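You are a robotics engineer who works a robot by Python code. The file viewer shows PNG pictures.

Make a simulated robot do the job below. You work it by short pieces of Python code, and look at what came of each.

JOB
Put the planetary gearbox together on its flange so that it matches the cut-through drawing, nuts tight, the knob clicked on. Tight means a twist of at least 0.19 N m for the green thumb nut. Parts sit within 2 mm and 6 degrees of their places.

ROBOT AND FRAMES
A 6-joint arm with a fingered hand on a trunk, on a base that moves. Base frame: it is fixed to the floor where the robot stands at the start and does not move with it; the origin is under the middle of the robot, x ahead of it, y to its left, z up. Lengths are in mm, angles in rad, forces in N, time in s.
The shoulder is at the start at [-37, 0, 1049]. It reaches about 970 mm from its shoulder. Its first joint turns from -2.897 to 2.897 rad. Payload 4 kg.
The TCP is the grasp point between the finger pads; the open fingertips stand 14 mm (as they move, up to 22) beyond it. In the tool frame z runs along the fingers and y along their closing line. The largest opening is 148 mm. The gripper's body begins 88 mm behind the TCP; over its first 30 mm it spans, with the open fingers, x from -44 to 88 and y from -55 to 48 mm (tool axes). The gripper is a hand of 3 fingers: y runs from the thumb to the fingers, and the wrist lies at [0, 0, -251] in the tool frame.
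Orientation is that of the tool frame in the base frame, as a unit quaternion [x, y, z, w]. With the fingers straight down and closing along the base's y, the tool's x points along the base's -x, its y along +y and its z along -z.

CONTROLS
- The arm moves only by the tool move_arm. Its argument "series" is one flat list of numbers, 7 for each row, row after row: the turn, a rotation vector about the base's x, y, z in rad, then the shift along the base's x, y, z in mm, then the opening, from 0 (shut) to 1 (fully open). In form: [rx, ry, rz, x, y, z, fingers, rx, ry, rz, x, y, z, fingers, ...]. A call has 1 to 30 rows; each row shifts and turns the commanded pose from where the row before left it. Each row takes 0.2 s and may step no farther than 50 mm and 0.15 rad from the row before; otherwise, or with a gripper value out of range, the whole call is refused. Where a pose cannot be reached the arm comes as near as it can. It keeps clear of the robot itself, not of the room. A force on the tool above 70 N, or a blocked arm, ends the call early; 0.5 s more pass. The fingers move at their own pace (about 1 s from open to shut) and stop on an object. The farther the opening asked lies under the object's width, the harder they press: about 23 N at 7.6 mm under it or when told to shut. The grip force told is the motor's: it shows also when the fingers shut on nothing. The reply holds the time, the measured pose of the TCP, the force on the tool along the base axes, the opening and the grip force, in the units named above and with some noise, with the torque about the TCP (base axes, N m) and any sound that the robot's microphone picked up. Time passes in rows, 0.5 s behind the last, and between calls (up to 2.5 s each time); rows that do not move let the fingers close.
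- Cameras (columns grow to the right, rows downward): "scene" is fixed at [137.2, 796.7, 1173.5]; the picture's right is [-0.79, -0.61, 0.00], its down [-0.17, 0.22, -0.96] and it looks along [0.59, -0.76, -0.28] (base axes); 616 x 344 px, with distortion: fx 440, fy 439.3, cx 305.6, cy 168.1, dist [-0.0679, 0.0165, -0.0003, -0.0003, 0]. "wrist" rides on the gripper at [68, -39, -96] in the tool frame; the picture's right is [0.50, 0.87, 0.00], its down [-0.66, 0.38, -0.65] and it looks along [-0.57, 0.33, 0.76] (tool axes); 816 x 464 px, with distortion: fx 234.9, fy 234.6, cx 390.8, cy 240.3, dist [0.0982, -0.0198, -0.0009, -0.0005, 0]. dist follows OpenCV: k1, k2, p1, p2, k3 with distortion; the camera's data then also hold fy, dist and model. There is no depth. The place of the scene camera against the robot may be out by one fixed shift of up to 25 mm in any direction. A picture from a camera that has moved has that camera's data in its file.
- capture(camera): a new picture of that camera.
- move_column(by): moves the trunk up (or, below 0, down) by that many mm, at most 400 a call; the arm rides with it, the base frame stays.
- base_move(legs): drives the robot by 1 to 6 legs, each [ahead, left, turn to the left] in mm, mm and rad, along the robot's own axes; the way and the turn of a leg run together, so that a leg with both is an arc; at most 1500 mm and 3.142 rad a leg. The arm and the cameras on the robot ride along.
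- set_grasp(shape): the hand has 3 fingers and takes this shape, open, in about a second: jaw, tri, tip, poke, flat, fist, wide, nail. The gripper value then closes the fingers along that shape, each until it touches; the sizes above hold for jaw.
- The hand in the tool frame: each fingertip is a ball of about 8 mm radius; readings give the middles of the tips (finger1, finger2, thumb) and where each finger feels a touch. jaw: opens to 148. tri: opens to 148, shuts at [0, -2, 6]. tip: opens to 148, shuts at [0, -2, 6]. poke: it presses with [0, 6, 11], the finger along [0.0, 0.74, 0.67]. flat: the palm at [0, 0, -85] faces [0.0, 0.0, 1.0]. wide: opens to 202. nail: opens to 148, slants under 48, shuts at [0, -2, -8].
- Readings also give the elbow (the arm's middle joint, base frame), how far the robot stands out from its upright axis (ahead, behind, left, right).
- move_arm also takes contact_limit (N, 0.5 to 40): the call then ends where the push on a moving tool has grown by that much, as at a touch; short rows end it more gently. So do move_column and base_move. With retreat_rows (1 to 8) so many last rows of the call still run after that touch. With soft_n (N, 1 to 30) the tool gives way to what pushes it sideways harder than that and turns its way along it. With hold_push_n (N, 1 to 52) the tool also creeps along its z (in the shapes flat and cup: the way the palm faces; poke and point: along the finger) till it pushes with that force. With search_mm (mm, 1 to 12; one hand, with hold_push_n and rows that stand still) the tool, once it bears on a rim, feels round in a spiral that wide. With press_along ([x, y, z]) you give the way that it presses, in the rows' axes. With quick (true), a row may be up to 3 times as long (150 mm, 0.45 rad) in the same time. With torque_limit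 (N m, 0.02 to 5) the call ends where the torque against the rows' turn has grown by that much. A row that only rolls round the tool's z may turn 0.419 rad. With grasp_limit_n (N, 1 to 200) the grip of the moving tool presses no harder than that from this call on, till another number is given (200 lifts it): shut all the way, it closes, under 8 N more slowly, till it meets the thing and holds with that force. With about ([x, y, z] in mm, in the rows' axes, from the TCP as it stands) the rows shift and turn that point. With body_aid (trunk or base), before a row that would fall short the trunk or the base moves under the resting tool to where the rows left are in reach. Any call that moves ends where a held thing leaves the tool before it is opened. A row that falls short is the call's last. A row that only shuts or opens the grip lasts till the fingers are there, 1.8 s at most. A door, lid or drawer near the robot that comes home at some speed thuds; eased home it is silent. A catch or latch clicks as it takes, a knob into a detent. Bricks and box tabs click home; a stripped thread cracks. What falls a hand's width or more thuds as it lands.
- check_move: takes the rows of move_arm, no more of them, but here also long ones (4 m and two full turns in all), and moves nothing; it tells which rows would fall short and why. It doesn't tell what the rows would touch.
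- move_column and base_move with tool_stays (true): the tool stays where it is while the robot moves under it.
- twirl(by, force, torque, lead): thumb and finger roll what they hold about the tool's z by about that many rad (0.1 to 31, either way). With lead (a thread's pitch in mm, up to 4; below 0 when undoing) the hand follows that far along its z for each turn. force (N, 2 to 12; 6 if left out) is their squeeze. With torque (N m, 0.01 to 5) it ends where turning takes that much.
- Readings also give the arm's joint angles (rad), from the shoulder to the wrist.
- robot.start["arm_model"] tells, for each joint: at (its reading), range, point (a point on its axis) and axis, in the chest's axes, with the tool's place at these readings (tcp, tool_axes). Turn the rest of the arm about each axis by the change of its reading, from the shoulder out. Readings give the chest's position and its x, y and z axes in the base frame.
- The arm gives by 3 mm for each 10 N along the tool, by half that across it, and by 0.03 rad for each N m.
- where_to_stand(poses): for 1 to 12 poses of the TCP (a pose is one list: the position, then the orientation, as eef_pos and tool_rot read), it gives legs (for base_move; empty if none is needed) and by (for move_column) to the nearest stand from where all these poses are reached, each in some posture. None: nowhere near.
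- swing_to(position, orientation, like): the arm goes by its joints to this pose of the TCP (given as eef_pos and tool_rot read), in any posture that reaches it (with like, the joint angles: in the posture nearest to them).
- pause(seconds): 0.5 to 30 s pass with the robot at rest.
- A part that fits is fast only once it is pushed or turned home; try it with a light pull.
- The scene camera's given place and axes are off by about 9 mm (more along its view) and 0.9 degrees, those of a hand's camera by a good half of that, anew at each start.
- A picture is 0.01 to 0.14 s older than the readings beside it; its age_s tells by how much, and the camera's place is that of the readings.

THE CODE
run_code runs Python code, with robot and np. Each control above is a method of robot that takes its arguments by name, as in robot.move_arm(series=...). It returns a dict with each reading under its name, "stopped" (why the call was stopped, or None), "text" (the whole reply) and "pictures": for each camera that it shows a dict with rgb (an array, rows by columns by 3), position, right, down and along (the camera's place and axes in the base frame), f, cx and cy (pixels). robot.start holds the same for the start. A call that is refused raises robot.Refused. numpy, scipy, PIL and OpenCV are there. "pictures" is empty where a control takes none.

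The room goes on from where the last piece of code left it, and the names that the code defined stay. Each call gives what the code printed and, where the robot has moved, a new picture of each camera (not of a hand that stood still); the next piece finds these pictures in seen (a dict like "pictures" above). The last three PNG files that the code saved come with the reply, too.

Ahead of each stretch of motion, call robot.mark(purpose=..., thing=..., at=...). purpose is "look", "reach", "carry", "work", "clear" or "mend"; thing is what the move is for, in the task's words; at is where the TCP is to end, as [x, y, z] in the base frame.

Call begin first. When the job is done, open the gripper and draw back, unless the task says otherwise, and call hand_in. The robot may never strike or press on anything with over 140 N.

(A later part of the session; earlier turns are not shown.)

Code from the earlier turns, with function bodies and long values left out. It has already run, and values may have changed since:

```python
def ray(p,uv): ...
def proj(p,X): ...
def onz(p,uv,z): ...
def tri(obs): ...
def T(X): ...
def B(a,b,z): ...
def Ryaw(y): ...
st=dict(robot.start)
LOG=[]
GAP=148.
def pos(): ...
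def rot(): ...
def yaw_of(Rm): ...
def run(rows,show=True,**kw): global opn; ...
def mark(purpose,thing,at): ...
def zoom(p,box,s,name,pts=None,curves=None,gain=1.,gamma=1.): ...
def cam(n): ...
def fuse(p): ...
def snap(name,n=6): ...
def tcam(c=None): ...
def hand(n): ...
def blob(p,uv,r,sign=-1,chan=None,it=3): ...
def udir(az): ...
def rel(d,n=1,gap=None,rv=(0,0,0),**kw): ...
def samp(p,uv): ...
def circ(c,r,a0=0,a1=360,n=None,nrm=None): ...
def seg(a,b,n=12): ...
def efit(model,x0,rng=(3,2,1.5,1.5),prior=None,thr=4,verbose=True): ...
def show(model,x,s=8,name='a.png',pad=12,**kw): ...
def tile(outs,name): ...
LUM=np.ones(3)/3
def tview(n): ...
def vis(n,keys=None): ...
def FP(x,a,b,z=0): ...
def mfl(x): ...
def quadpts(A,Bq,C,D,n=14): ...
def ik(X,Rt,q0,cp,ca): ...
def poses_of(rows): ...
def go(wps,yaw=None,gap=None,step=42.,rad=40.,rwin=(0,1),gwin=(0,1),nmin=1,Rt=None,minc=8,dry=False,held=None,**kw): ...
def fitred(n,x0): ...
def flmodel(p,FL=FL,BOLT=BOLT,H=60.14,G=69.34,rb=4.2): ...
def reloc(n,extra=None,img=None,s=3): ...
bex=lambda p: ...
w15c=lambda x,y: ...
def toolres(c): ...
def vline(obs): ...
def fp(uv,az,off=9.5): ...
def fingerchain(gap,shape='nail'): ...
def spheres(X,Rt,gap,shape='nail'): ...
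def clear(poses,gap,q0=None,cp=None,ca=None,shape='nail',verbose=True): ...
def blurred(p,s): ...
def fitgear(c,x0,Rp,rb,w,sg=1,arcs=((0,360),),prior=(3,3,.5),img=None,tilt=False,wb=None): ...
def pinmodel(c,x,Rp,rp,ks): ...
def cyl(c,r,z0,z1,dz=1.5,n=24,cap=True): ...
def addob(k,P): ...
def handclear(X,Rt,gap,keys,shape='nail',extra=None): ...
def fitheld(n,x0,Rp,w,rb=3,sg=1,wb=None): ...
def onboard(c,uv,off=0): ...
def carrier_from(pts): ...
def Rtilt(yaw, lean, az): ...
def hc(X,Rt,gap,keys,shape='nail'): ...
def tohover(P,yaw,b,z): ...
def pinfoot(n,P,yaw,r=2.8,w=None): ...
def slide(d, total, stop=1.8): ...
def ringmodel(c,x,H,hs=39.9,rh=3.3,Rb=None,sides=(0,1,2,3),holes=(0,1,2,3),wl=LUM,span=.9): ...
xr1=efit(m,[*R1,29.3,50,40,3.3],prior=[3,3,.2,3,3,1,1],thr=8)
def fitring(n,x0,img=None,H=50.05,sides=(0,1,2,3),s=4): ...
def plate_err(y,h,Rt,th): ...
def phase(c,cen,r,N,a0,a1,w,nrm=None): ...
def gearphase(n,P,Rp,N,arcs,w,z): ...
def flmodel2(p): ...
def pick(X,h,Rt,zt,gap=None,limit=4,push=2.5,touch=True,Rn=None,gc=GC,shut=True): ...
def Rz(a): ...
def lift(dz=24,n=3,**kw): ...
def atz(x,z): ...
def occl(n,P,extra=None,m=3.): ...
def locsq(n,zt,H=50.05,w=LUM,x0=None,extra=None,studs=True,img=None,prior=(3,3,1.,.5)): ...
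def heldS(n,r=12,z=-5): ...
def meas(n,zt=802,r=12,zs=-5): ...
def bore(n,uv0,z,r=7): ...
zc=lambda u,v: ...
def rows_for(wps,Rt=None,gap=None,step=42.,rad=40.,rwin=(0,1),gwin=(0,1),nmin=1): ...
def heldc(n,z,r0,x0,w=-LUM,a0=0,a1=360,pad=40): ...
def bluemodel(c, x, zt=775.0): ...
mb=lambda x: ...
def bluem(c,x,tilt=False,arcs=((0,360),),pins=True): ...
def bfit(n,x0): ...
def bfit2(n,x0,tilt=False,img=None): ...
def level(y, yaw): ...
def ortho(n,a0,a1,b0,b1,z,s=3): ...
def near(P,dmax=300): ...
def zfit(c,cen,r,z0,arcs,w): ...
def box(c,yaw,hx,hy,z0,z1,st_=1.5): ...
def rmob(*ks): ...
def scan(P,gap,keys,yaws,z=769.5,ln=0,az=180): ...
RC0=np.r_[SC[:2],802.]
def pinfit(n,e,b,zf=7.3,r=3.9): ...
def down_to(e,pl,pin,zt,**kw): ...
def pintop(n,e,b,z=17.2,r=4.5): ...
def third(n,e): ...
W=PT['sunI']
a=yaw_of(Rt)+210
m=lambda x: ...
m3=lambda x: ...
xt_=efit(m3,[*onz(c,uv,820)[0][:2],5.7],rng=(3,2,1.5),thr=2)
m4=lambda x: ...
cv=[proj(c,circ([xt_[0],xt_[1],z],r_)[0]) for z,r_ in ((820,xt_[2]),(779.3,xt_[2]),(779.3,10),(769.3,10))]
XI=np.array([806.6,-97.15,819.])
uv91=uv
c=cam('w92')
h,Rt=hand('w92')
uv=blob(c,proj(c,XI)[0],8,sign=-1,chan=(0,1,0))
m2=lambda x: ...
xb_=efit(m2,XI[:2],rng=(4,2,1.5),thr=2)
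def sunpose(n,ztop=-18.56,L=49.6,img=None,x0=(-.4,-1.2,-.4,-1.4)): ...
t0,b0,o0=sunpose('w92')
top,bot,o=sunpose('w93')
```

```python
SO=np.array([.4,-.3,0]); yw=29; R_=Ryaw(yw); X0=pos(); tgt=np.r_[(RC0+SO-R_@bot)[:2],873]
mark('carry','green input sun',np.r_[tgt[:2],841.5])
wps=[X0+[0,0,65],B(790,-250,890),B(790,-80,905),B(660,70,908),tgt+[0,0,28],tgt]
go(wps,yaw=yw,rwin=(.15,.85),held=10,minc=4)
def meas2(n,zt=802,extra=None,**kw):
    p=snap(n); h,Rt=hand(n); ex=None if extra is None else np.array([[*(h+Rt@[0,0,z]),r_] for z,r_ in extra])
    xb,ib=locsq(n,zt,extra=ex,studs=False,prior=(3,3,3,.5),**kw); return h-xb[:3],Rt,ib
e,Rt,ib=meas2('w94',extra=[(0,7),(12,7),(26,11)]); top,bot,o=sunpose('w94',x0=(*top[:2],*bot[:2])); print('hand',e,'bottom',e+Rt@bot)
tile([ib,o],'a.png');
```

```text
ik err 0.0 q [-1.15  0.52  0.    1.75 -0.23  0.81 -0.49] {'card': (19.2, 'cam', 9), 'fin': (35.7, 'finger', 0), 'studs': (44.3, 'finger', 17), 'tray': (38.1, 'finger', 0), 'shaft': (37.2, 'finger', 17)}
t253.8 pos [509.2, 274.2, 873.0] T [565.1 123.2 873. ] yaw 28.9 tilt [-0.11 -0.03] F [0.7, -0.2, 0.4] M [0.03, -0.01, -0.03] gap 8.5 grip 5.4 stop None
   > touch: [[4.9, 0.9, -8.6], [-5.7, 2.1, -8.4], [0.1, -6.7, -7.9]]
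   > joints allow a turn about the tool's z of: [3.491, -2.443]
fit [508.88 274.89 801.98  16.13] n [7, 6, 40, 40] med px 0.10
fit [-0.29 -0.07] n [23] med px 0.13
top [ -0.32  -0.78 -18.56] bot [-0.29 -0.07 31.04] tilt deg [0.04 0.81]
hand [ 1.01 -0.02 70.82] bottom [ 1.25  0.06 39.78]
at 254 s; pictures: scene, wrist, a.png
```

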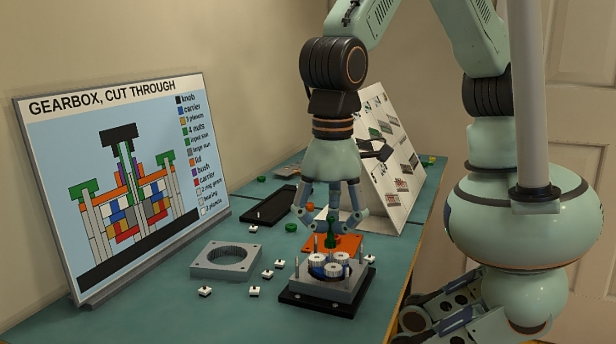

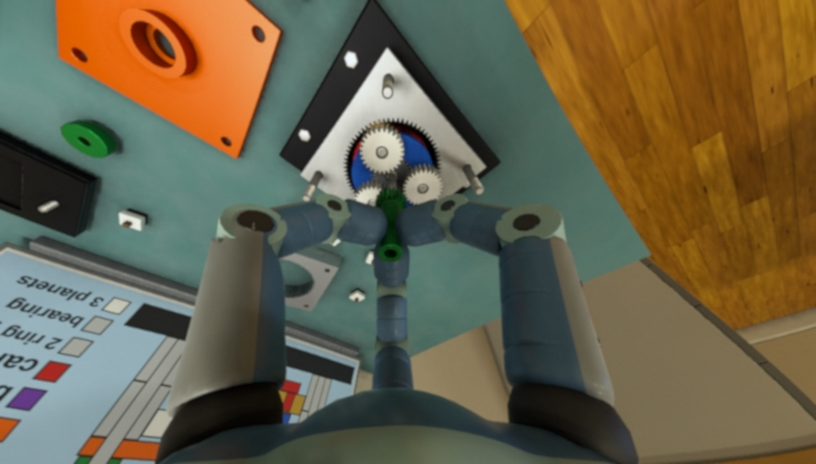

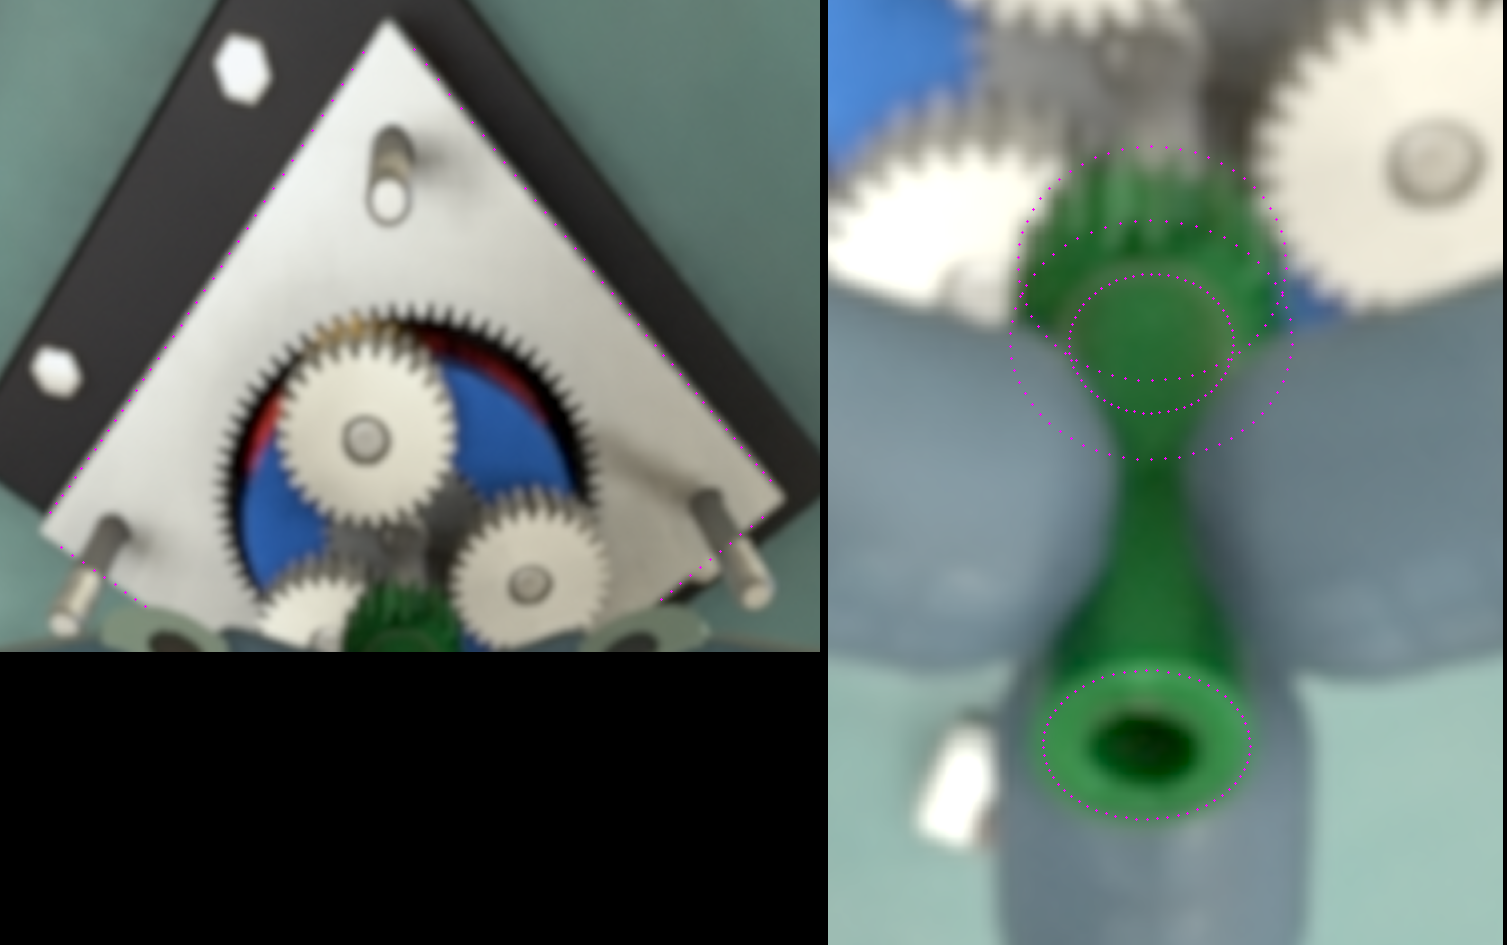

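```python
bot=np.array([0,-.8,31.]); pl=e+Rt@bot; d=SO[:2]-pl[:2]; print(pl,d)
run([[0,0,0,*d,-2.,0],[0,0,0,0,0,-1.6,0]],contact_limit=1.8)
e,Rt,ib=meas2('w95',extra=[(0,7),(12,7),(26,11)]); pl=e+Rt@bot; d=SO[:2]-pl[:2]; print(pl,d)
if np.linalg.norm(d)<1.3 and not st['stopped']:
    run([[0,0,0,*(d*.8),-.9,0]]+[[0,0,0,0,0,-1.1,0]]*4+[[0,0,0,0,0,-2,0]]*2,contact_limit=1.8)
    e,Rt,ib=meas2('w96',extra=[(0,7),(12,7),(26,11)]); top,b_,o=sunpose('w96',x0=(*top[:2],*bot[:2])); print('hand',e,'bottom',e+Rt@bot); tile([ib,o],'a.png')
```

```text
[ 1.35 -0.71 39.82] [-0.95  0.41]
t254.5 pos [508.7, 275.1, 870.0] T [564.8 124.2 870. ] yaw 28.9 tilt [-0.11 -0.03] F [0.0, -0.6, 0.5] M [0.0, -0.04, 0.02] gap 8.5 grip 5.2 stop None
   > touch: [[5.3, 1.2, -7.6], [-4.1, 2.1, -9.1], [1.3, -6.5, -7.8]]
   > joints allow a turn about the tool's z of: [3.491, -2.443]
fit [508.47 275.03 802.41  16.14] n [6, 5, 40, 40] med px 0.10
[ 1.03 -0.38 36.15] [-0.63  0.08]
t256.2 pos [509.5, 275.9, 860.6] T [565.8 124.8 860.6] yaw 28.9 tilt [-0.14  0.08] F [-0.8, 0.3, -0.2] M [0.0, -0.01, 0.05] gap 8.5 grip 5.1 stop None
   > touch: [[5.2, 0.8, -7.9], [-4.9, 1.9, -8.2], [-0.6, -5.7, -8.0]]
   > joints allow a turn about the tool's z of: [3.491, -2.443]
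fit [509.78 275.37 802.98  16.1 ] n [4, 4, 40, 40] med px 0.09
fit [-0.01  0.85] n [25] med px 0.30
top [  0.01  -0.68 -18.56] bot [-0.01  0.85 31.04] tilt deg [-0.02  1.77]
hand [-0.32  0.07 58.23] bottom [-0.02 -0.6  27.23]
at 256 s; pictures: scene, wrist, a.png
```

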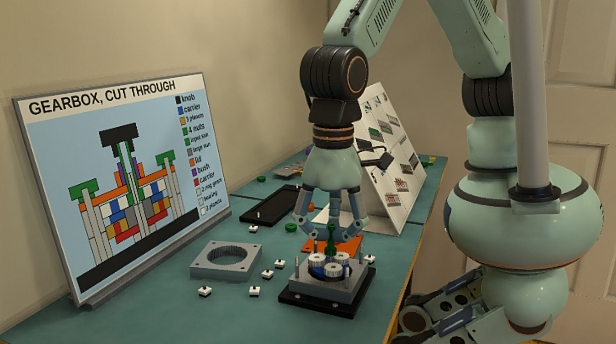

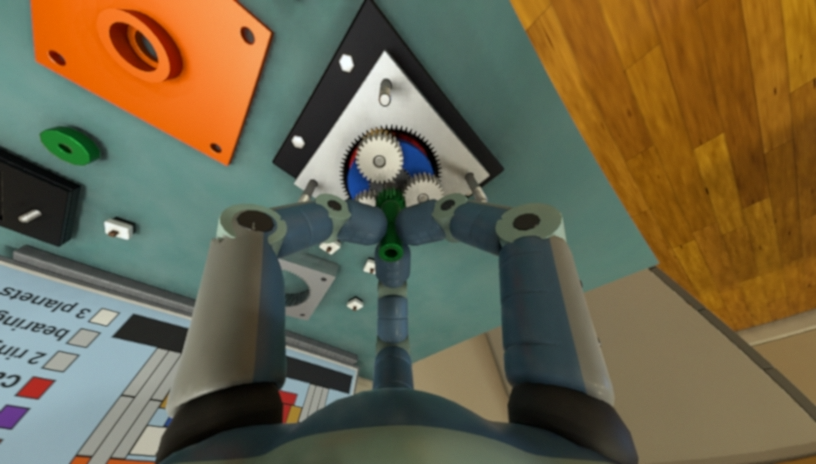

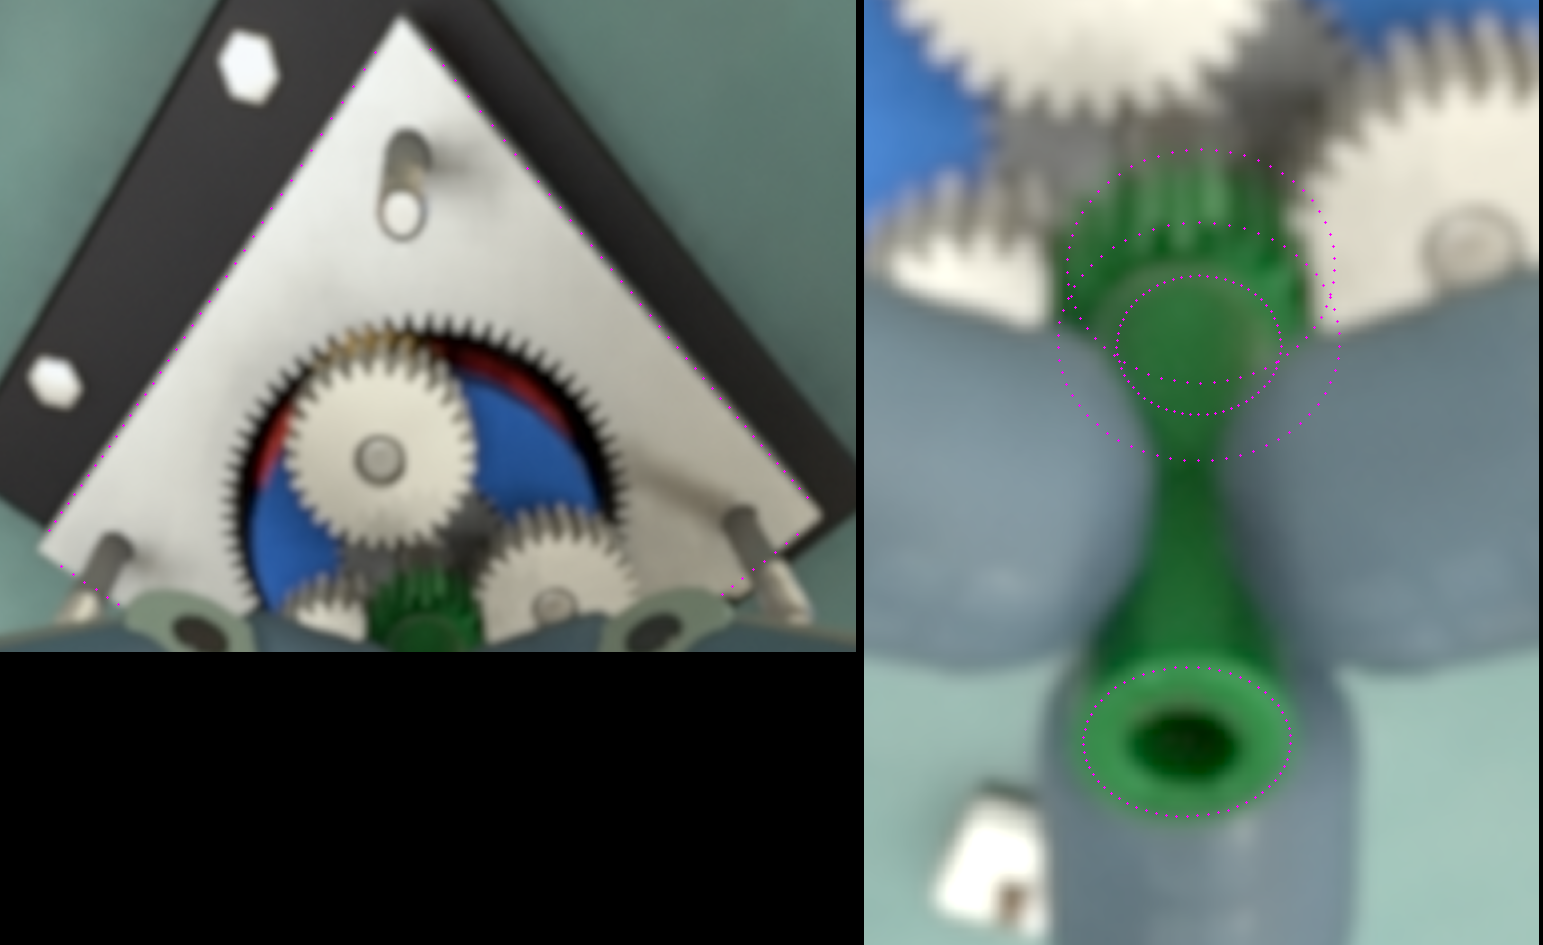

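```python
run([[0,0,0,.3,.2,-3.5,0],[0,0,0,0,0,-3.5,0],[0,0,0,0,0,-1.4,0],[0,0,0,0,0,-1.4,0],[0,0,0,0,0,-1.6,0],[0,0,0,0,0,-3,0],[0,0,0,0,0,-2.2,0],[0,0,0,0,0,-1.2,0],[0,0,0,0,0,-1.1,0],[0,0,0,0,0,-1.,0]],contact_limit=2.2)
e,Rt,ib=meas2('w97',extra=[(0,7),(12,7),(26,11)]); top,b_,o=sunpose('w97',x0=(*top[:2],*bot[:2])); print('hand',e,'bottom',e+Rt@bot); tile([ib,o],'a.png');
```

```text
t258.5 pos [509.6, 274.8, 840.8] T [565.6 123.7 840.8] yaw 28.9 tilt [-0.14  0.08] F [-0.2, 0.0, 0.0] M [-0.04, -0.02, 0.03] gap 8.5 grip 4.8 stop None
   > touch: [[4.3, 1.2, -8.0], [-4.9, 2.0, -8.1], [0.5, -5.8, -8.8]]
   > joints allow a turn about the tool's z of: [3.491, -2.443]
fit [509.19 275.26 802.44  16.17] n [3, 40, 40] med px 0.10
fit [ 0.52 -2.8 ] n [14] med px 0.13
top [ -0.16  -0.51 -18.56] bot [ 0.52 -2.8  31.04] tilt deg [ 0.78 -2.64]
hand [ 0.13  0.17 39.01] bottom [ 0.43 -0.47  8.01]
at 259 s; pictures: scene, wrist, a.png
```

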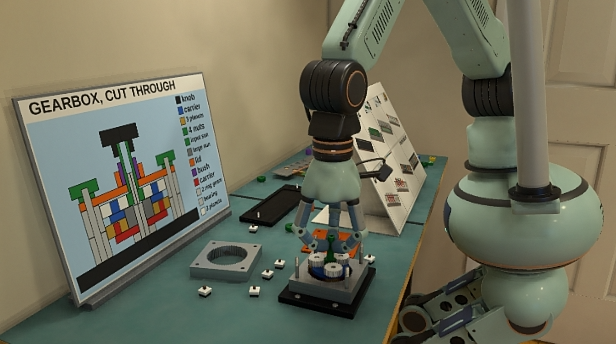

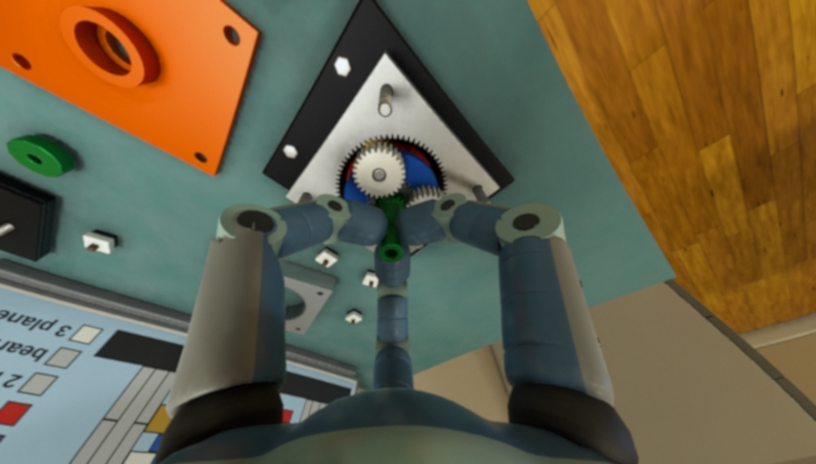

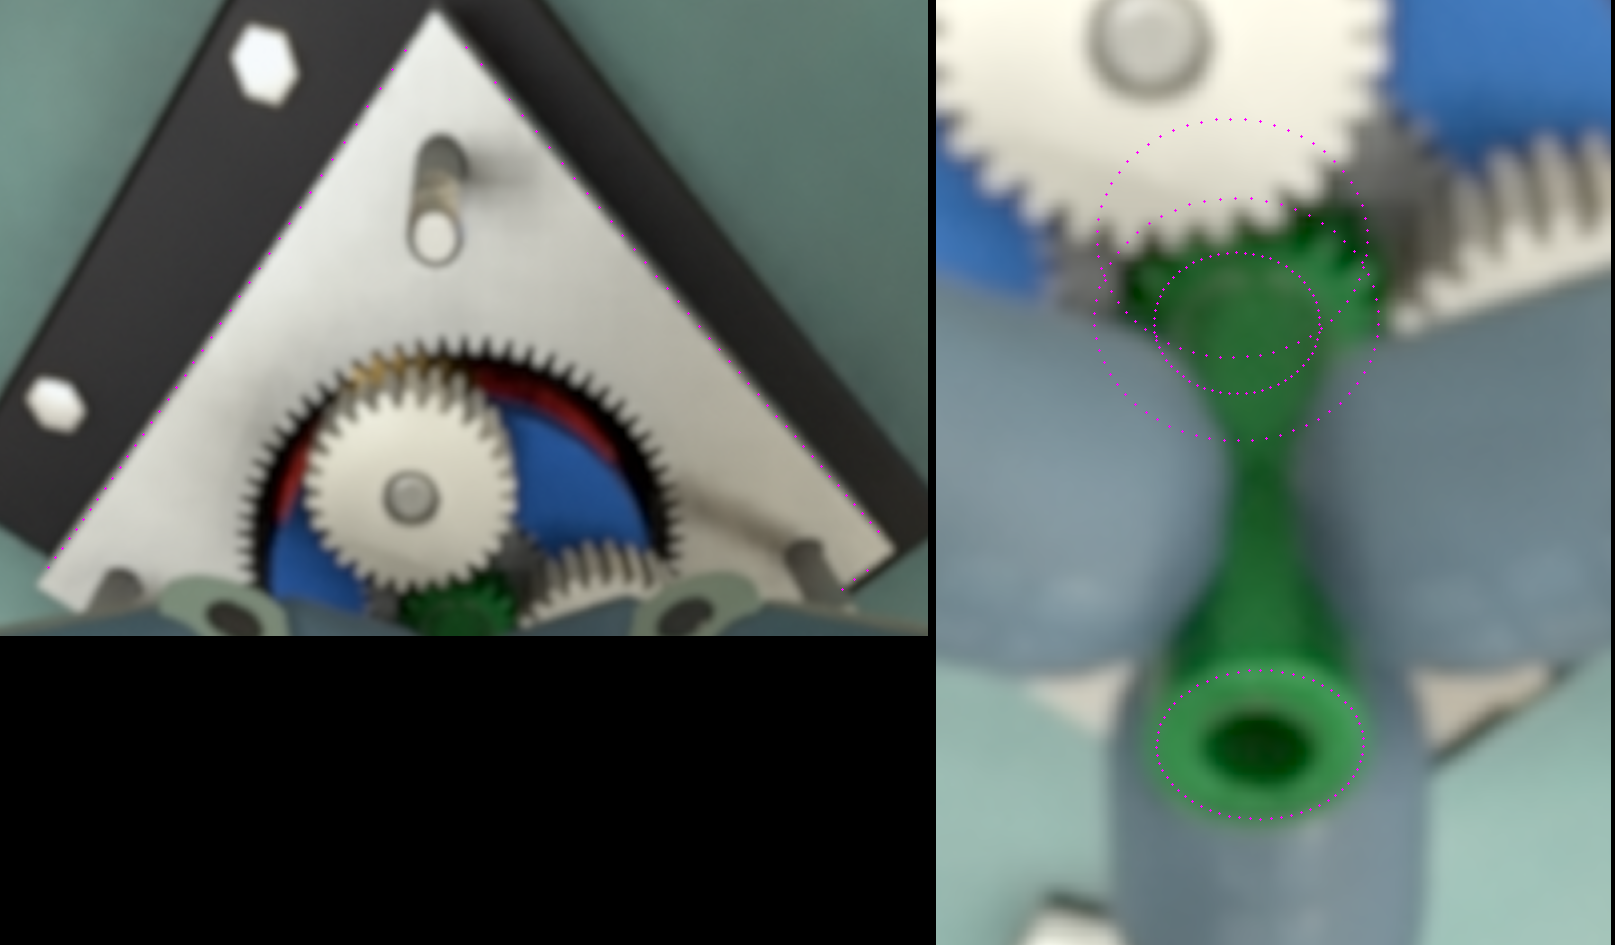

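```python
mark('clear','green input sun',pos())
run([[0,0,0,0,0,0,24/GAP]]*2)
e,Rt,ib=meas2('w98',extra=[(0,7),(12,7),(26,11)]); c=cam('w98'); ro=hand('w98')[0]-e
uv=blob(c,proj(c,ro+SO+[0,0,57])[0],8,sign=-1,chan=(0,1,0)); print([np.round(onz(c,uv,ro[2]+z)[0]-ro,1) for z in (56,57,58)])
tile([zoom(c,(330,130,460,275),6,None,gamma=.7),ortho('w72',620,860,20,280,781,3.)],'a.png');
```

```text
t259.7 pos [509.6, 274.7, 840.9] T [565.6 123.6 840.9] yaw 28.9 tilt [-0.14  0.08] F [0.4, -0.3, 0.2] M [0.0, 0.0, 0.0] gap 23.3 grip 0.0 stop None
   > mean force: [0.07, 0.05, 0.01]
   > joints allow a turn about the tool's z of: [3.491, -2.443]
fit [509.23 275.22 802.21  16.17] n [4, 4, 40, 38] med px 0.10
[array([ 1.2,  1.5, 56. ]), array([ 0.7,  0.6, 57. ]), array([ 0.2, -0.2, 58. ])]
at 260 s; pictures: scene, wrist, a.png
```

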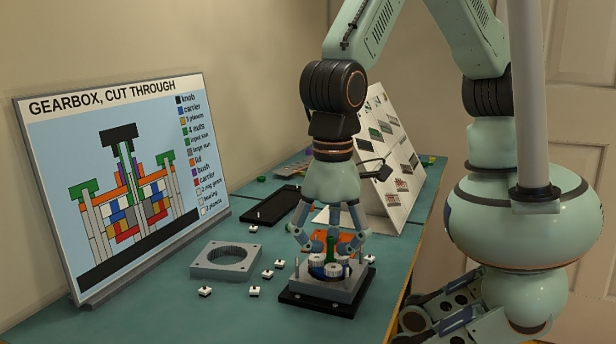

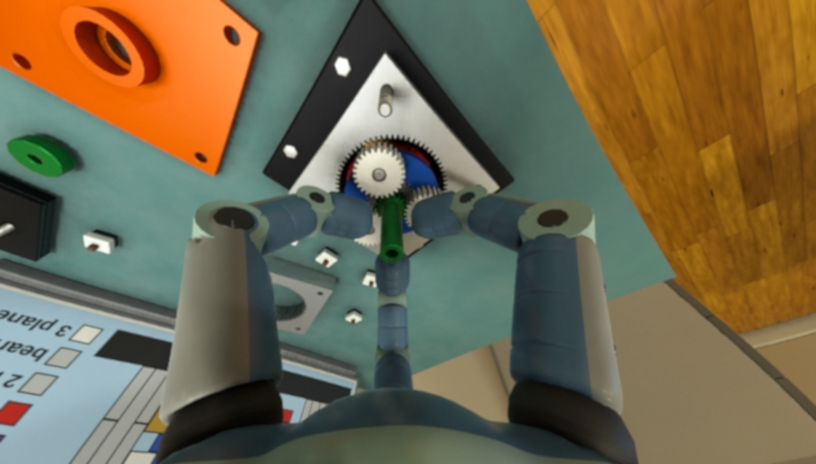

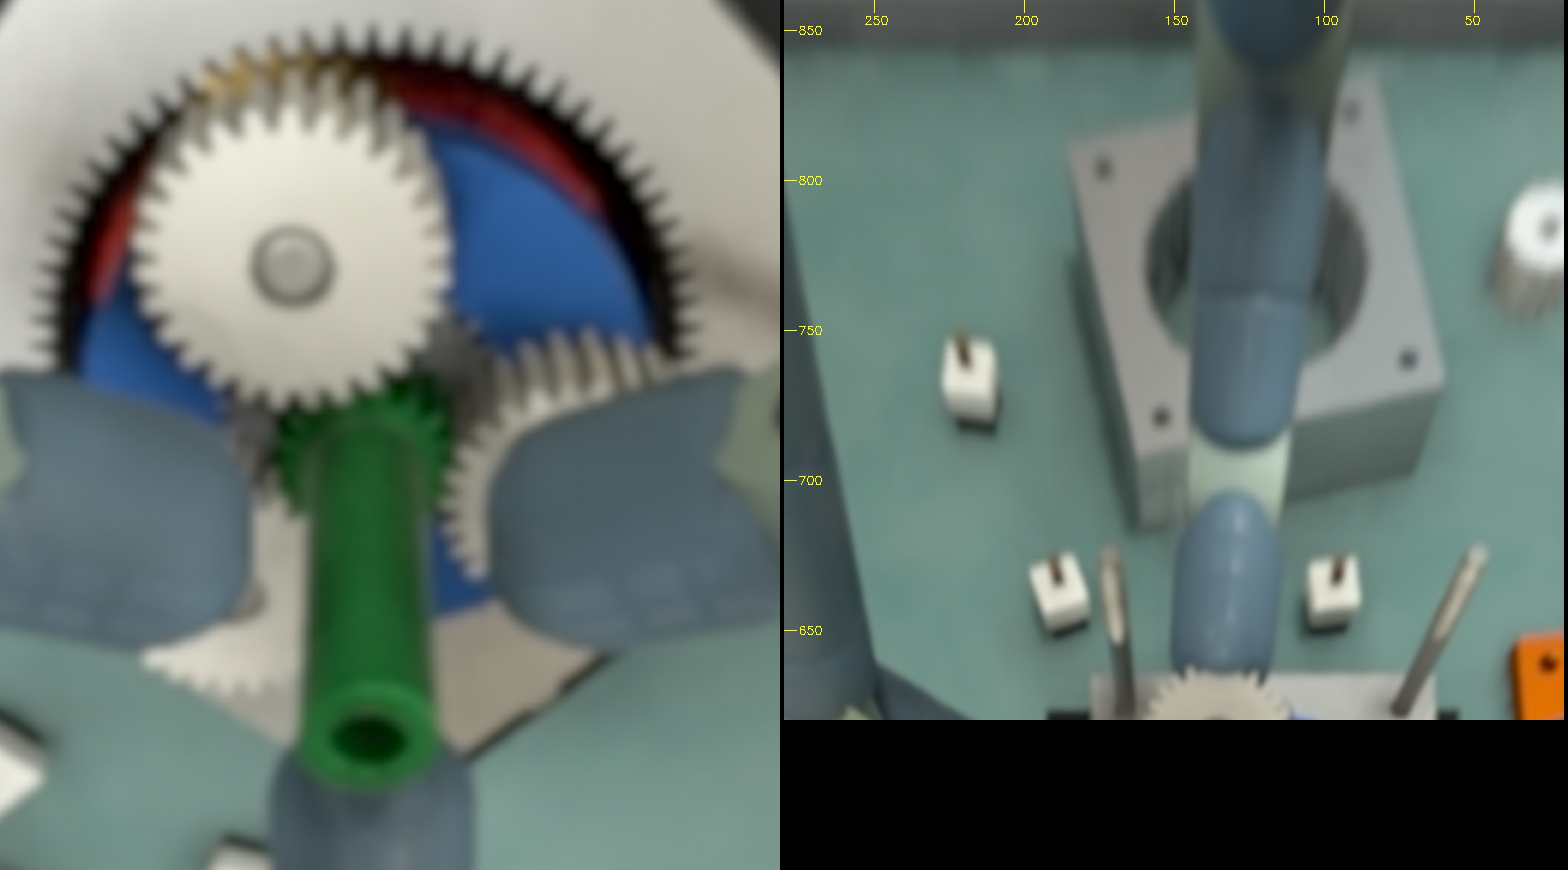

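```python
sws=[(781,-13),(667.9,96.1),(671.6,135.4),(740.1,219.),(527.1,19.5),(668,189)]
addob('sw',np.vstack([np.vstack([box(B(a,b,0),18,8.5,8.5,769.3,779.5),cyl(B(a,b,0),2.5,779,784)]) for a,b in sws]))
addob('shaft',cyl(RC0+SO,5.7,810,860))
for yw in (29.2,119.2,-60.8,-150.8):
    for g in (126,130): print(yw,g,handclear(np.r_[xr1[:2],788],Ryaw(yw),g,['sw','ring2','drawing','studs','ring']))
for l in LOG:
    if l.get('shape')=='nail' and l['finger_gap']>95: print(l['time'],l['eef_pos'],l['finger_gap'],l['grasp_force'],l['fingertips'], [s for s in l['text'].split('\n') if s.startswith('touch')],l['contact_force'])
```

```text
29.2 126 {'sw': -2.0, 'ring2': 2.7, 'drawing': 52.8, 'studs': 70.6, 'ring': 62.7}
29.2 130 {'sw': -3.5, 'ring2': 4.1, 'drawing': 51.4, 'studs': 68.6, 'ring': 61.5}
119.2 126 {'sw': 20.4, 'ring2': 2.7, 'drawing': 35.1, 'studs': 89.4, 'ring': 82.6}
119.2 130 {'sw': 18.9, 'ring2': 4.1, 'drawing': 33.2, 'studs': 88.2, 'ring': 81.8}
-60.8 126 {'sw': 0.7, 'ring2': 2.7, 'drawing': 56.1, 'studs': 70.9, 'ring': 61.4}
-60.8 130 {'sw': -1.2, 'ring2': 4.1, 'drawing': 54.7, 'studs': 68.9, 'ring': 60.3}
-150.8 126 {'sw': 6.0, 'ring2': 2.7, 'drawing': 36.3, 'studs': 85.3, 'ring': 79.0}
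-150.8 130 {'sw': 4.1, 'ring2': 4.1, 'drawing': 34.4, 'studs': 84.0, 'ring': 78.2}
14.1 [648.0, -399.5, 811.9] 142.5 0.1 [[69.4, 39.7, 6.6], [-69.7, 40.2, 7.8], [0.0, -81.0, 7.0]] [] [0.9, 1.1, -0.3]
106.2 [964.3, -440.8, 828.5] 130.2 0.0 [[62.6, 35.9, 6.1], [-63.8, 36.8, 6.0], [0.0, -72.9, 6.2]] [] [-0.6, -0.3, 0.5]
108.3 [966.1, -441.9, 789.3] 130.2 0.1 [[62.6, 35.9, 6.1], [-63.8, 36.8, 6.0], [0.0, -72.9, 6.2]] [] [0.6, -0.5, -0.5]
110.2 [966.1, -441.6, 789.6] 108.6 15.4 [[55.4, 28.9, 6.1], [-55.3, 28.5, 6.8], [0.0, -57.8, 7.1]] ['touch: [[50.0, 29.3, 5.9], [-50.6, 27.7, 6.2], [0.3, -53.0, 6.7]]'] [-1.6, 1.5, 0.6]
111.6 [965.7, -439.7, 823.9] 108.2 14.7 [[55.4, 28.9, 6.1], [-55.7, 28.6, 5.7], [0.0, -57.8, 7.1]] ['touch: [[49.4, 28.0, 5.8], [-50.4, 29.1, 5.8], [0.5, -53.0, 7.3]]'] [0.5, -0.3, -1.7]
116.9 [508.9, 279.1, 866.2] 107.6 15.0 [[54.5, 29.7, 6.2], [-54.7, 28.7, 5.8], [-0.1, -57.2, 7.6]] ['touch: [[49.5, 30.5, 6.0], [-49.5, 30.2, 5.9], [0.3, -51.6, 8.1]]'] [0.0, -0.2, -2.7]
117.9 [510.9, 274.2, 859.0] 107.6 15.0 [[54.5, 29.7, 6.2], [-54.7, 28.7, 5.8], [-0.1, -57.2, 7.6]] ['touch: [[50.1, 29.8, 5.7], [-50.2, 29.5, 6.4], [0.5, -50.9, 6.7]]'] [-0.6, -0.3, -2.7]
118.6 [509.6, 274.2, 858.8] 107.7 15.1 [[54.5, 29.7, 6.2], [-54.7, 28.7, 5.8], [-0.1, -57.2, 7.6]] ['touch: [[49.5, 30.1, 5.8], [-50.5, 29.6, 5.6], [-0.1, -50.4, 6.7]]'] [-0.4, 1.3, -3.8]
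121.4 [510.6, 276.7, 835.2] 108.1 14.8 [[54.2, 30.8, 6.6], [-54.7, 28.7, 5.8], [0.5, -55.6, 7.0]] ['touch: [[49.7, 30.6, 6.5], [-49.3, 30.6, 6.3], [-0.3, -49.6, 7.4]]'] [0.8, -0.1, -3.4]
123.7 [510.7, 274.9, 819.5] 108.2 15.1 [[54.2, 30.8, 6.6], [-54.7, 31.1, 6.3], [0.5, -55.6, 7.0]] ['touch: [[49.9, 31.6, 5.6], [-49.7, 31.3, 6.1], [0.2, -50.1, 6.9]]'] [1.5, -0.6, -1.8]
124.8 [508.8, 274.2, 823.6] 109.0 14.7 [[54.0, 31.9, 5.5], [-56.3, 31.6, 6.0], [0.5, -55.6, 7.0]] ['touch: [[48.2, 32.3, 6.3], [-50.7, 30.9, 6.6], [-0.2, -49.0, 6.5]]'] [2.2, 2.0, -6.7]
127.2 [509.0, 274.0, 802.9] 109.1 15.0 [[53.5, 31.3, 6.4], [-54.6, 31.0, 6.3], [0.5, -55.6, 7.0]] ['touch: [[48.7, 31.1, 6.5], [-50.6, 31.1, 6.6], [0.4, -49.3, 6.4]]'] [1.0, -0.1, -1.2]
129.8 [509.5, 273.4, 851.7] 128.4 0.0 [[61.7, 36.3, 6.1], [-63.7, 36.5, 6.7], [0.2, -72.1, 5.6]] [] [-0.2, -0.4, 0.1]
at 260 s; pictures: none, as the robot has not moved
```

```python
X0=pos(); tgt=np.r_[xr1[:2],826]
mark('reach','upper ring gear',np.r_[xr1[:2],788])
wps=[X0+[0,0,50],np.r_[(X0[:2]*.25+xr1[:2]*.75),890],tgt+[0,0,30],tgt]
go(wps,yaw=119.2,gap=129,rwin=(.1,.9),gwin=(.25,.85),minc=3)
p=snap('w99'); h,Rt=hand('w99')
x0=np.r_[Rt.T@(xr1[:3]-h),0,0,0]
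y,im=fitring('w99',x0,img='a.png'); print(h+Rt@y[:3],y)
```

```text
ik err 0.0 q [-0.85  0.79  0.    1.29 -0.17  0.95 -2.43] {'drawing': (49.2, 'finger', 15), 'studs': (18.2, 'finger', 0), 'shaft': (4.9, 'finger', 0), 'ring': (46.2, 'finger', 0), 'ring2': (23.5, 'finger', 15), 'sw': (40.6, 'finger', 15), 'blue': (26.4, 'finger', 0)}
t263.2 pos [693.4, 327.9, 826.4] T [756.9 124.1 826.4] yaw 119.3 tilt [ 0.45 -0.13] F [0.1, -1.0, 0.4] M [0.02, 0.04, 0.01] gap 129.5 grip 0.1 stop None
   > joints allow a turn about the tool's z of: [5.411, -0.524]
fit [-0.29 -0.57 35.76  0.07 -0.01  0.01] n [24, 24, 24, 24, 16, 16, 16, 16] med px 0.10
[692.8  327.93 790.75] [-0.29 -0.57 35.76  0.07 -0.01  0.01]
at 263 s; pictures: scene, wrist, a.png
```

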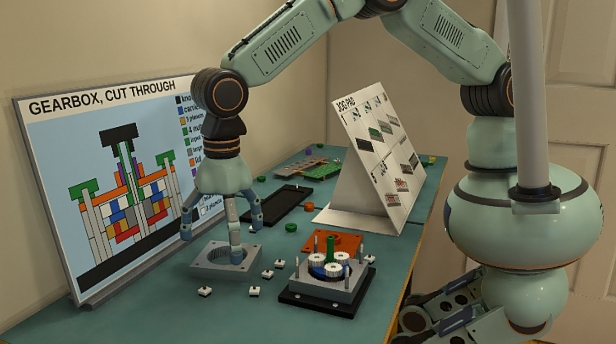

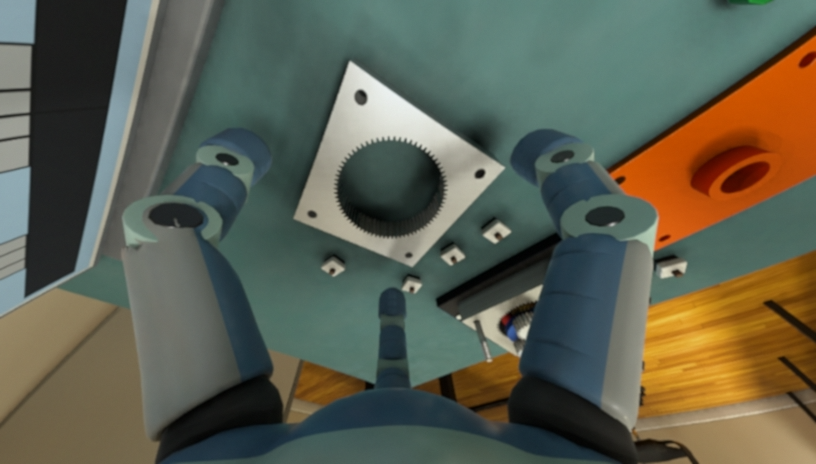

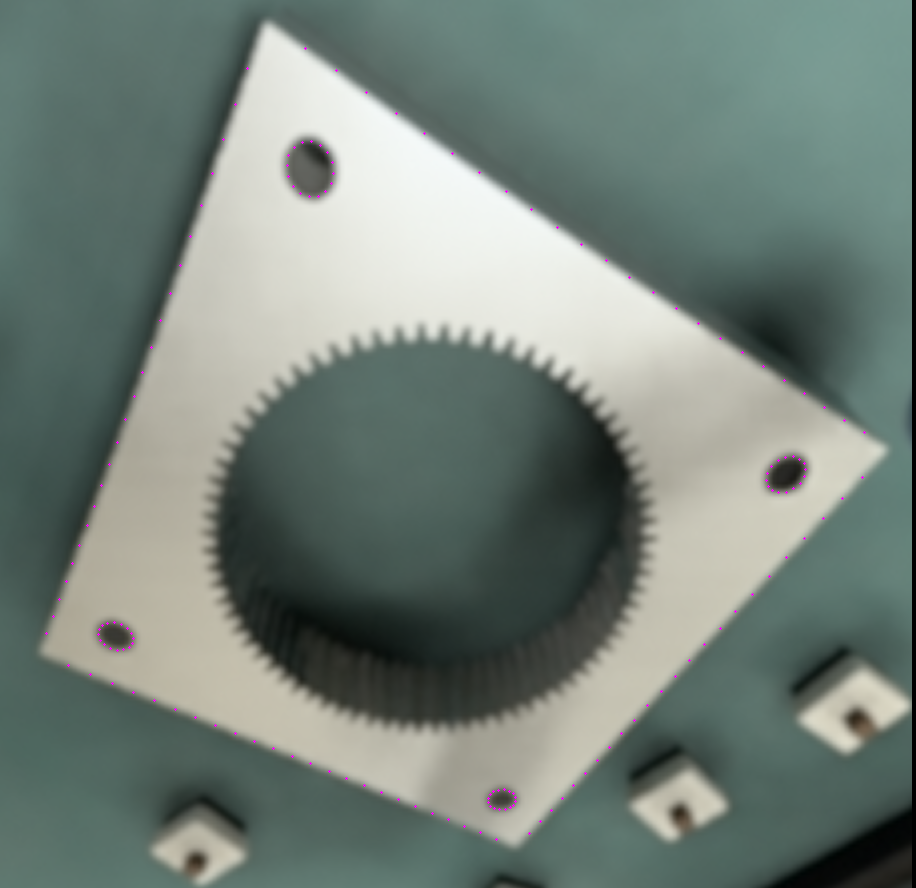

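```python
XR=h+Rt@y[:3]
r=pick(XR,h,Rt,788.5,gap=129,limit=15,touch=False,Rn=Ryaw(119.25),gc=(0,-1.5,0))
p=snap('w100'); h,Rt=hand('w100')
y,im=fitring('w100',[0,-1.5,-2,0,0,0],img='a.png'); print(h+Rt@y[:3],y)
```

```text
correct [-0.67 -0.25] down -38.0113434246249 turn [ 0.08  0.46 -0.11]
t265.3 pos [691.2, 327.7, 788.1] T [754.8 124.5 788.1] yaw 119.2 tilt [-0.26  0.02] F [-0.1, -0.1, -0.2] M [-0.02, 0.01, -0.02] gap 129.5 grip 0.1 stop None
   > joints allow a turn about the tool's z of: [5.411, -0.524]
t267.1 pos [691.1, 327.6, 788.2] T [754.6 124.4 788.2] yaw 119.3 tilt [-0.2   0.12] F [0.2, -0.4, -0.1] M [0.05, -0.01, 0.05] gap 108.9 grip 15.5 stop None
   > mean force: [-0.59, 0.11, -0.17]
   > touch: [[50.7, 29.6, 6.1], [-49.2, 28.8, 5.1], [-0.1, -54.2, 7.1]]
   > joints allow a turn about the tool's z of: [5.411, -0.524]
[[56.1, 29.3, 6.6], [-54.3, 28.6, 6.5], [0.0, -59.0, 6.9]]
fit [ 0.85 -4.02 -1.95 -0.06  0.   -0.  ] n [24, 24, 24, 22, 16, 16, 16, 13] med px 0.10
[694.63 328.92 790.16] [ 0.85 -4.02 -1.95 -0.06  0.   -0.  ]
at 267 s; pictures: scene, wrist, a.png
```

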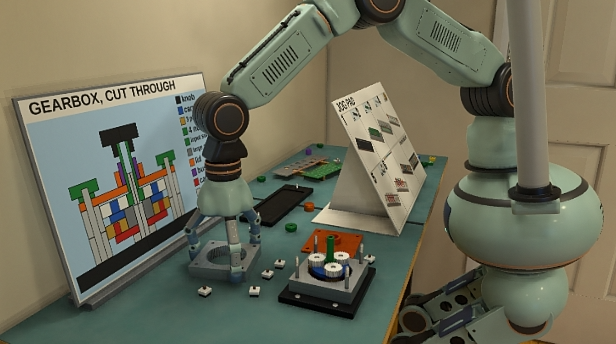

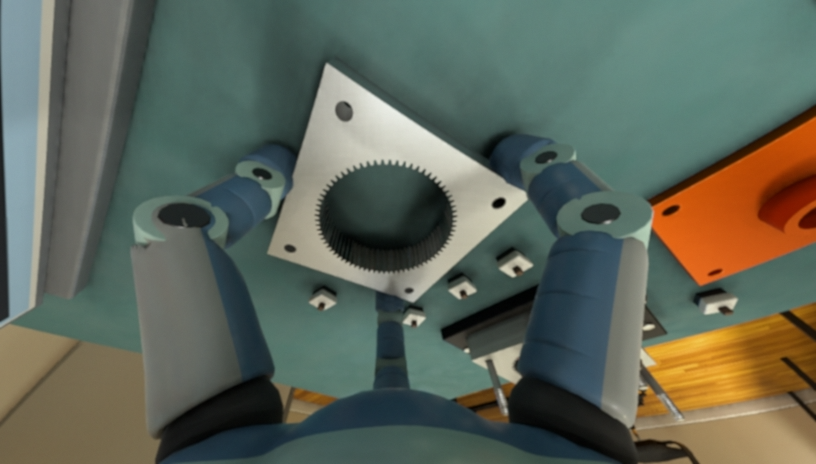

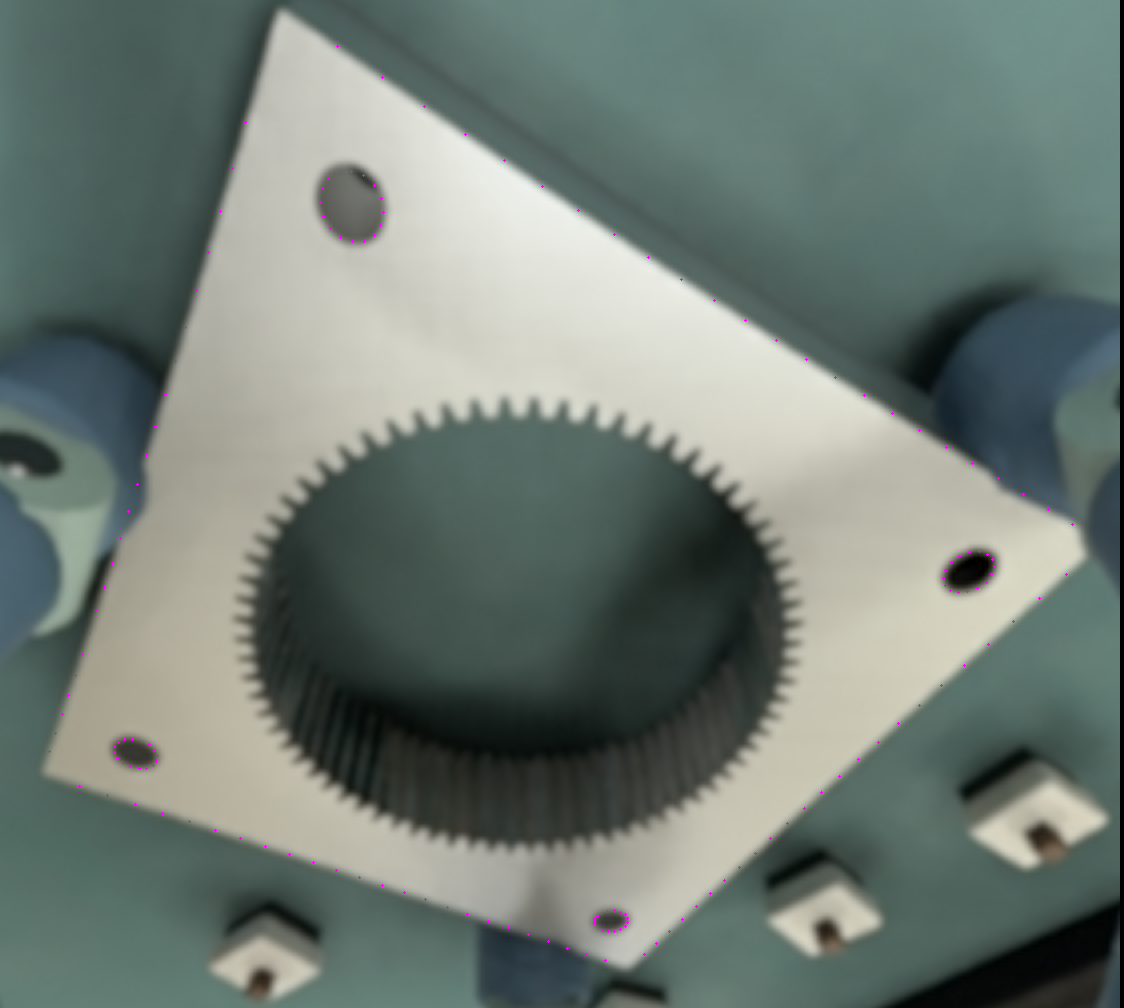

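```python
def flm(c,x,F,ringedge=True,zr=0.):
    u=udir(x[3]); v=udir(x[3]+90); O=np.array(x[:3]); zf=np.array([0,0,-21.]); o=[]
    o.append((c,seg(O+zf-F[0]*v-46*u,O+zf-F[0]*v+46*u,40),LUM))
    o.append((c,seg(O+zf+F[1]*u-(F[0]-2)*v,O+zf+F[1]*u-(F[0]-17)*v,20),LUM))
    o.append((c,seg(O+zf-F[2]*u-(F[0]-17)*v,O+zf-F[2]*u-(F[0]-2)*v,20),LUM))
    if ringedge: o.append((c,seg(O-50.05*v-45*u+[0,0,zr],O-50.05*v+45*u+[0,0,zr],30),-LUM))
    return o
FF=[]
for n in ('w50','w51','w55','w66','w67','w68','w69'):
    xr,_=locsq(n,802,extra=heldS(n,*((12,-5) if n<'w6' else (32,4))),studs=False,prior=(3,3,3,.5)); c=cam(n)
    m=lambda F:flm(c,xr,F,False)
    FF.append(efit(m,[74,53,53],rng=(6,3,1.5),thr=4))
print(np.round(FF,2)); FL=np.median(FF,0); show(m,FF[-1],4,'a.png',gamma=.7);
```

```text
fit [508.41 274.83 802.84  16.19] n [24, 12, 17, 40] med px 0.01
numpy/_core/fromnumeric.py:3860: RuntimeWarning: Mean of empty slice.
  return _methods._mean(a, axis=axis, dtype=dtype,
numpy/_core/_methods.py:144: RuntimeWarning: invalid value encountered in scalar divide
  ret = ret.dtype.type(ret / rcount)
fit [74. 53. 53.] n [0, 0, 0] med px nan
fit [509.84 274.88 801.97  16.18] n [20, 20, 23, 31] med px 0.01
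fit [74. 53. 53.] n [0, 0, 0] med px nan
fit [509.2  274.62 801.66  16.13] n [22, 21, 24, 23] med px 0.01
fit [81.48 53.   55.69] n [0, 0, 0] med px nan
fit [509.18 274.87 802.06  16.21] n [27, 40] med px 0.09
fit [74.47 53.55 53.  ] n [0, 4, 0] med px 0.57
fit [509.25 274.58 802.16  16.21] n [22, 8, 4, 37] med px 0.01
fit [74. 53. 53.] n [0, 0, 0] med px nan
fit [509.7  274.52 802.11  16.2 ] n [20, 11, 26, 34] med px 0.03
fit [74.   53.61 53.  ] n [0, 0, 0] med px nan
fit [509.26 274.58 802.38  16.14] n [20, 10, 10, 35] med px 0.04
fit [74.   51.21 53.  ] n [0, 0, 0] med px nan
[[74.   53.   53.  ]
 [74.   53.   53.  ]
 [81.48 53.   55.69]
 [74.47 53.55 53.  ]
 [74.   53.   53.  ]
 [74.   53.61 53.  ]
 [74.   51.21 53.  ]]
at 267 s; pictures: a.png
```

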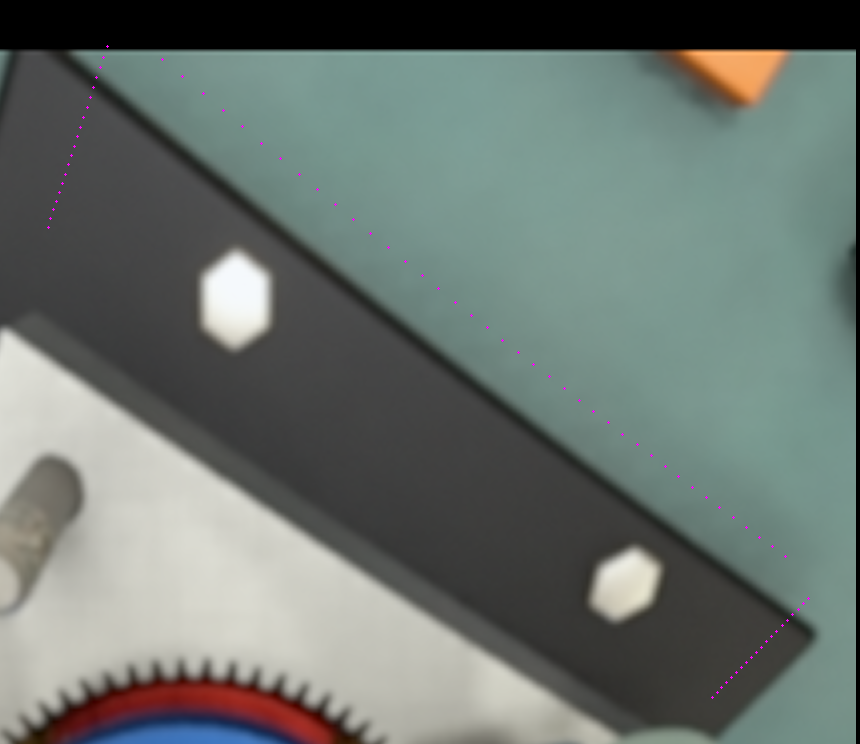

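```python
FF=[];SS=[]
for n in ('w50','w51','w55','w66','w67','w68','w69'):
    xr,_=locsq(n,802,extra=heldS(n,*((12,-5) if n<'w6' else (32,4))),studs=False,prior=(3,3,3,.5)); c=cam(n)
    m=lambda F:flm(c,xr,F,False)
    FF.append(efit(m,[67.5,59,59],rng=(6,3,1.5),thr=4,verbose=False))
    row=[]
    for su in (30,-30):
        P_=xr[:3]+su*udir(xr[3])-62*udir(xr[3]+90)+[0,0,-18.5]; uv=blob(c,proj(c,P_)[0],14,sign=1); Q=onz(c,uv,P_[2])[0]-xr[:3]; row+=[Q@udir(xr[3]),Q@udir(xr[3]+90)]
    SS.append(row)
print(np.round(FF,2)); print(np.round(SS,2)); FL=np.median(FF,0); SCR=np.median(SS,0).reshape(2,2); show(m,FF[-1],4,'a.png',gamma=.7);
```

```text
fit [508.41 274.83 802.84  16.19] n [24, 12, 17, 40] med px 0.01
fit [509.84 274.88 801.97  16.18] n [20, 20, 23, 31] med px 0.01
fit [509.2  274.62 801.66  16.13] n [22, 21, 24, 23] med px 0.01
fit [509.18 274.87 802.06  16.21] n [27, 40] med px 0.09
fit [509.25 274.58 802.16  16.21] n [22, 8, 4, 37] med px 0.01
fit [509.7  274.52 802.11  16.2 ] n [20, 11, 26, 34] med px 0.03
fit [509.26 274.58 802.38  16.14] n [20, 10, 10, 35] med px 0.04
[[69.87 59.99 58.45]
 [69.99 59.99 58.59]
 [52.74 59.98 58.49]
 [69.85 59.58 58.93]
 [69.86 59.63 58.7 ]
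 [69.86 59.63 58.59]
 [69.88 59.64 58.65]]
[[ 30.27 -62.29 -29.76 -62.29]
 [ 30.27 -62.39 -29.91 -62.34]
 [ 30.31 -62.38 -29.89 -62.44]
 [ 30.13 -62.3  -29.77 -62.41]
 [ 30.24 -62.33 -29.65 -62.35]
 [ 30.27 -62.36 -29.58 -62.34]
 [ 30.26 -62.37 -29.69 -62.38]]
at 267 s; pictures: a.png
```

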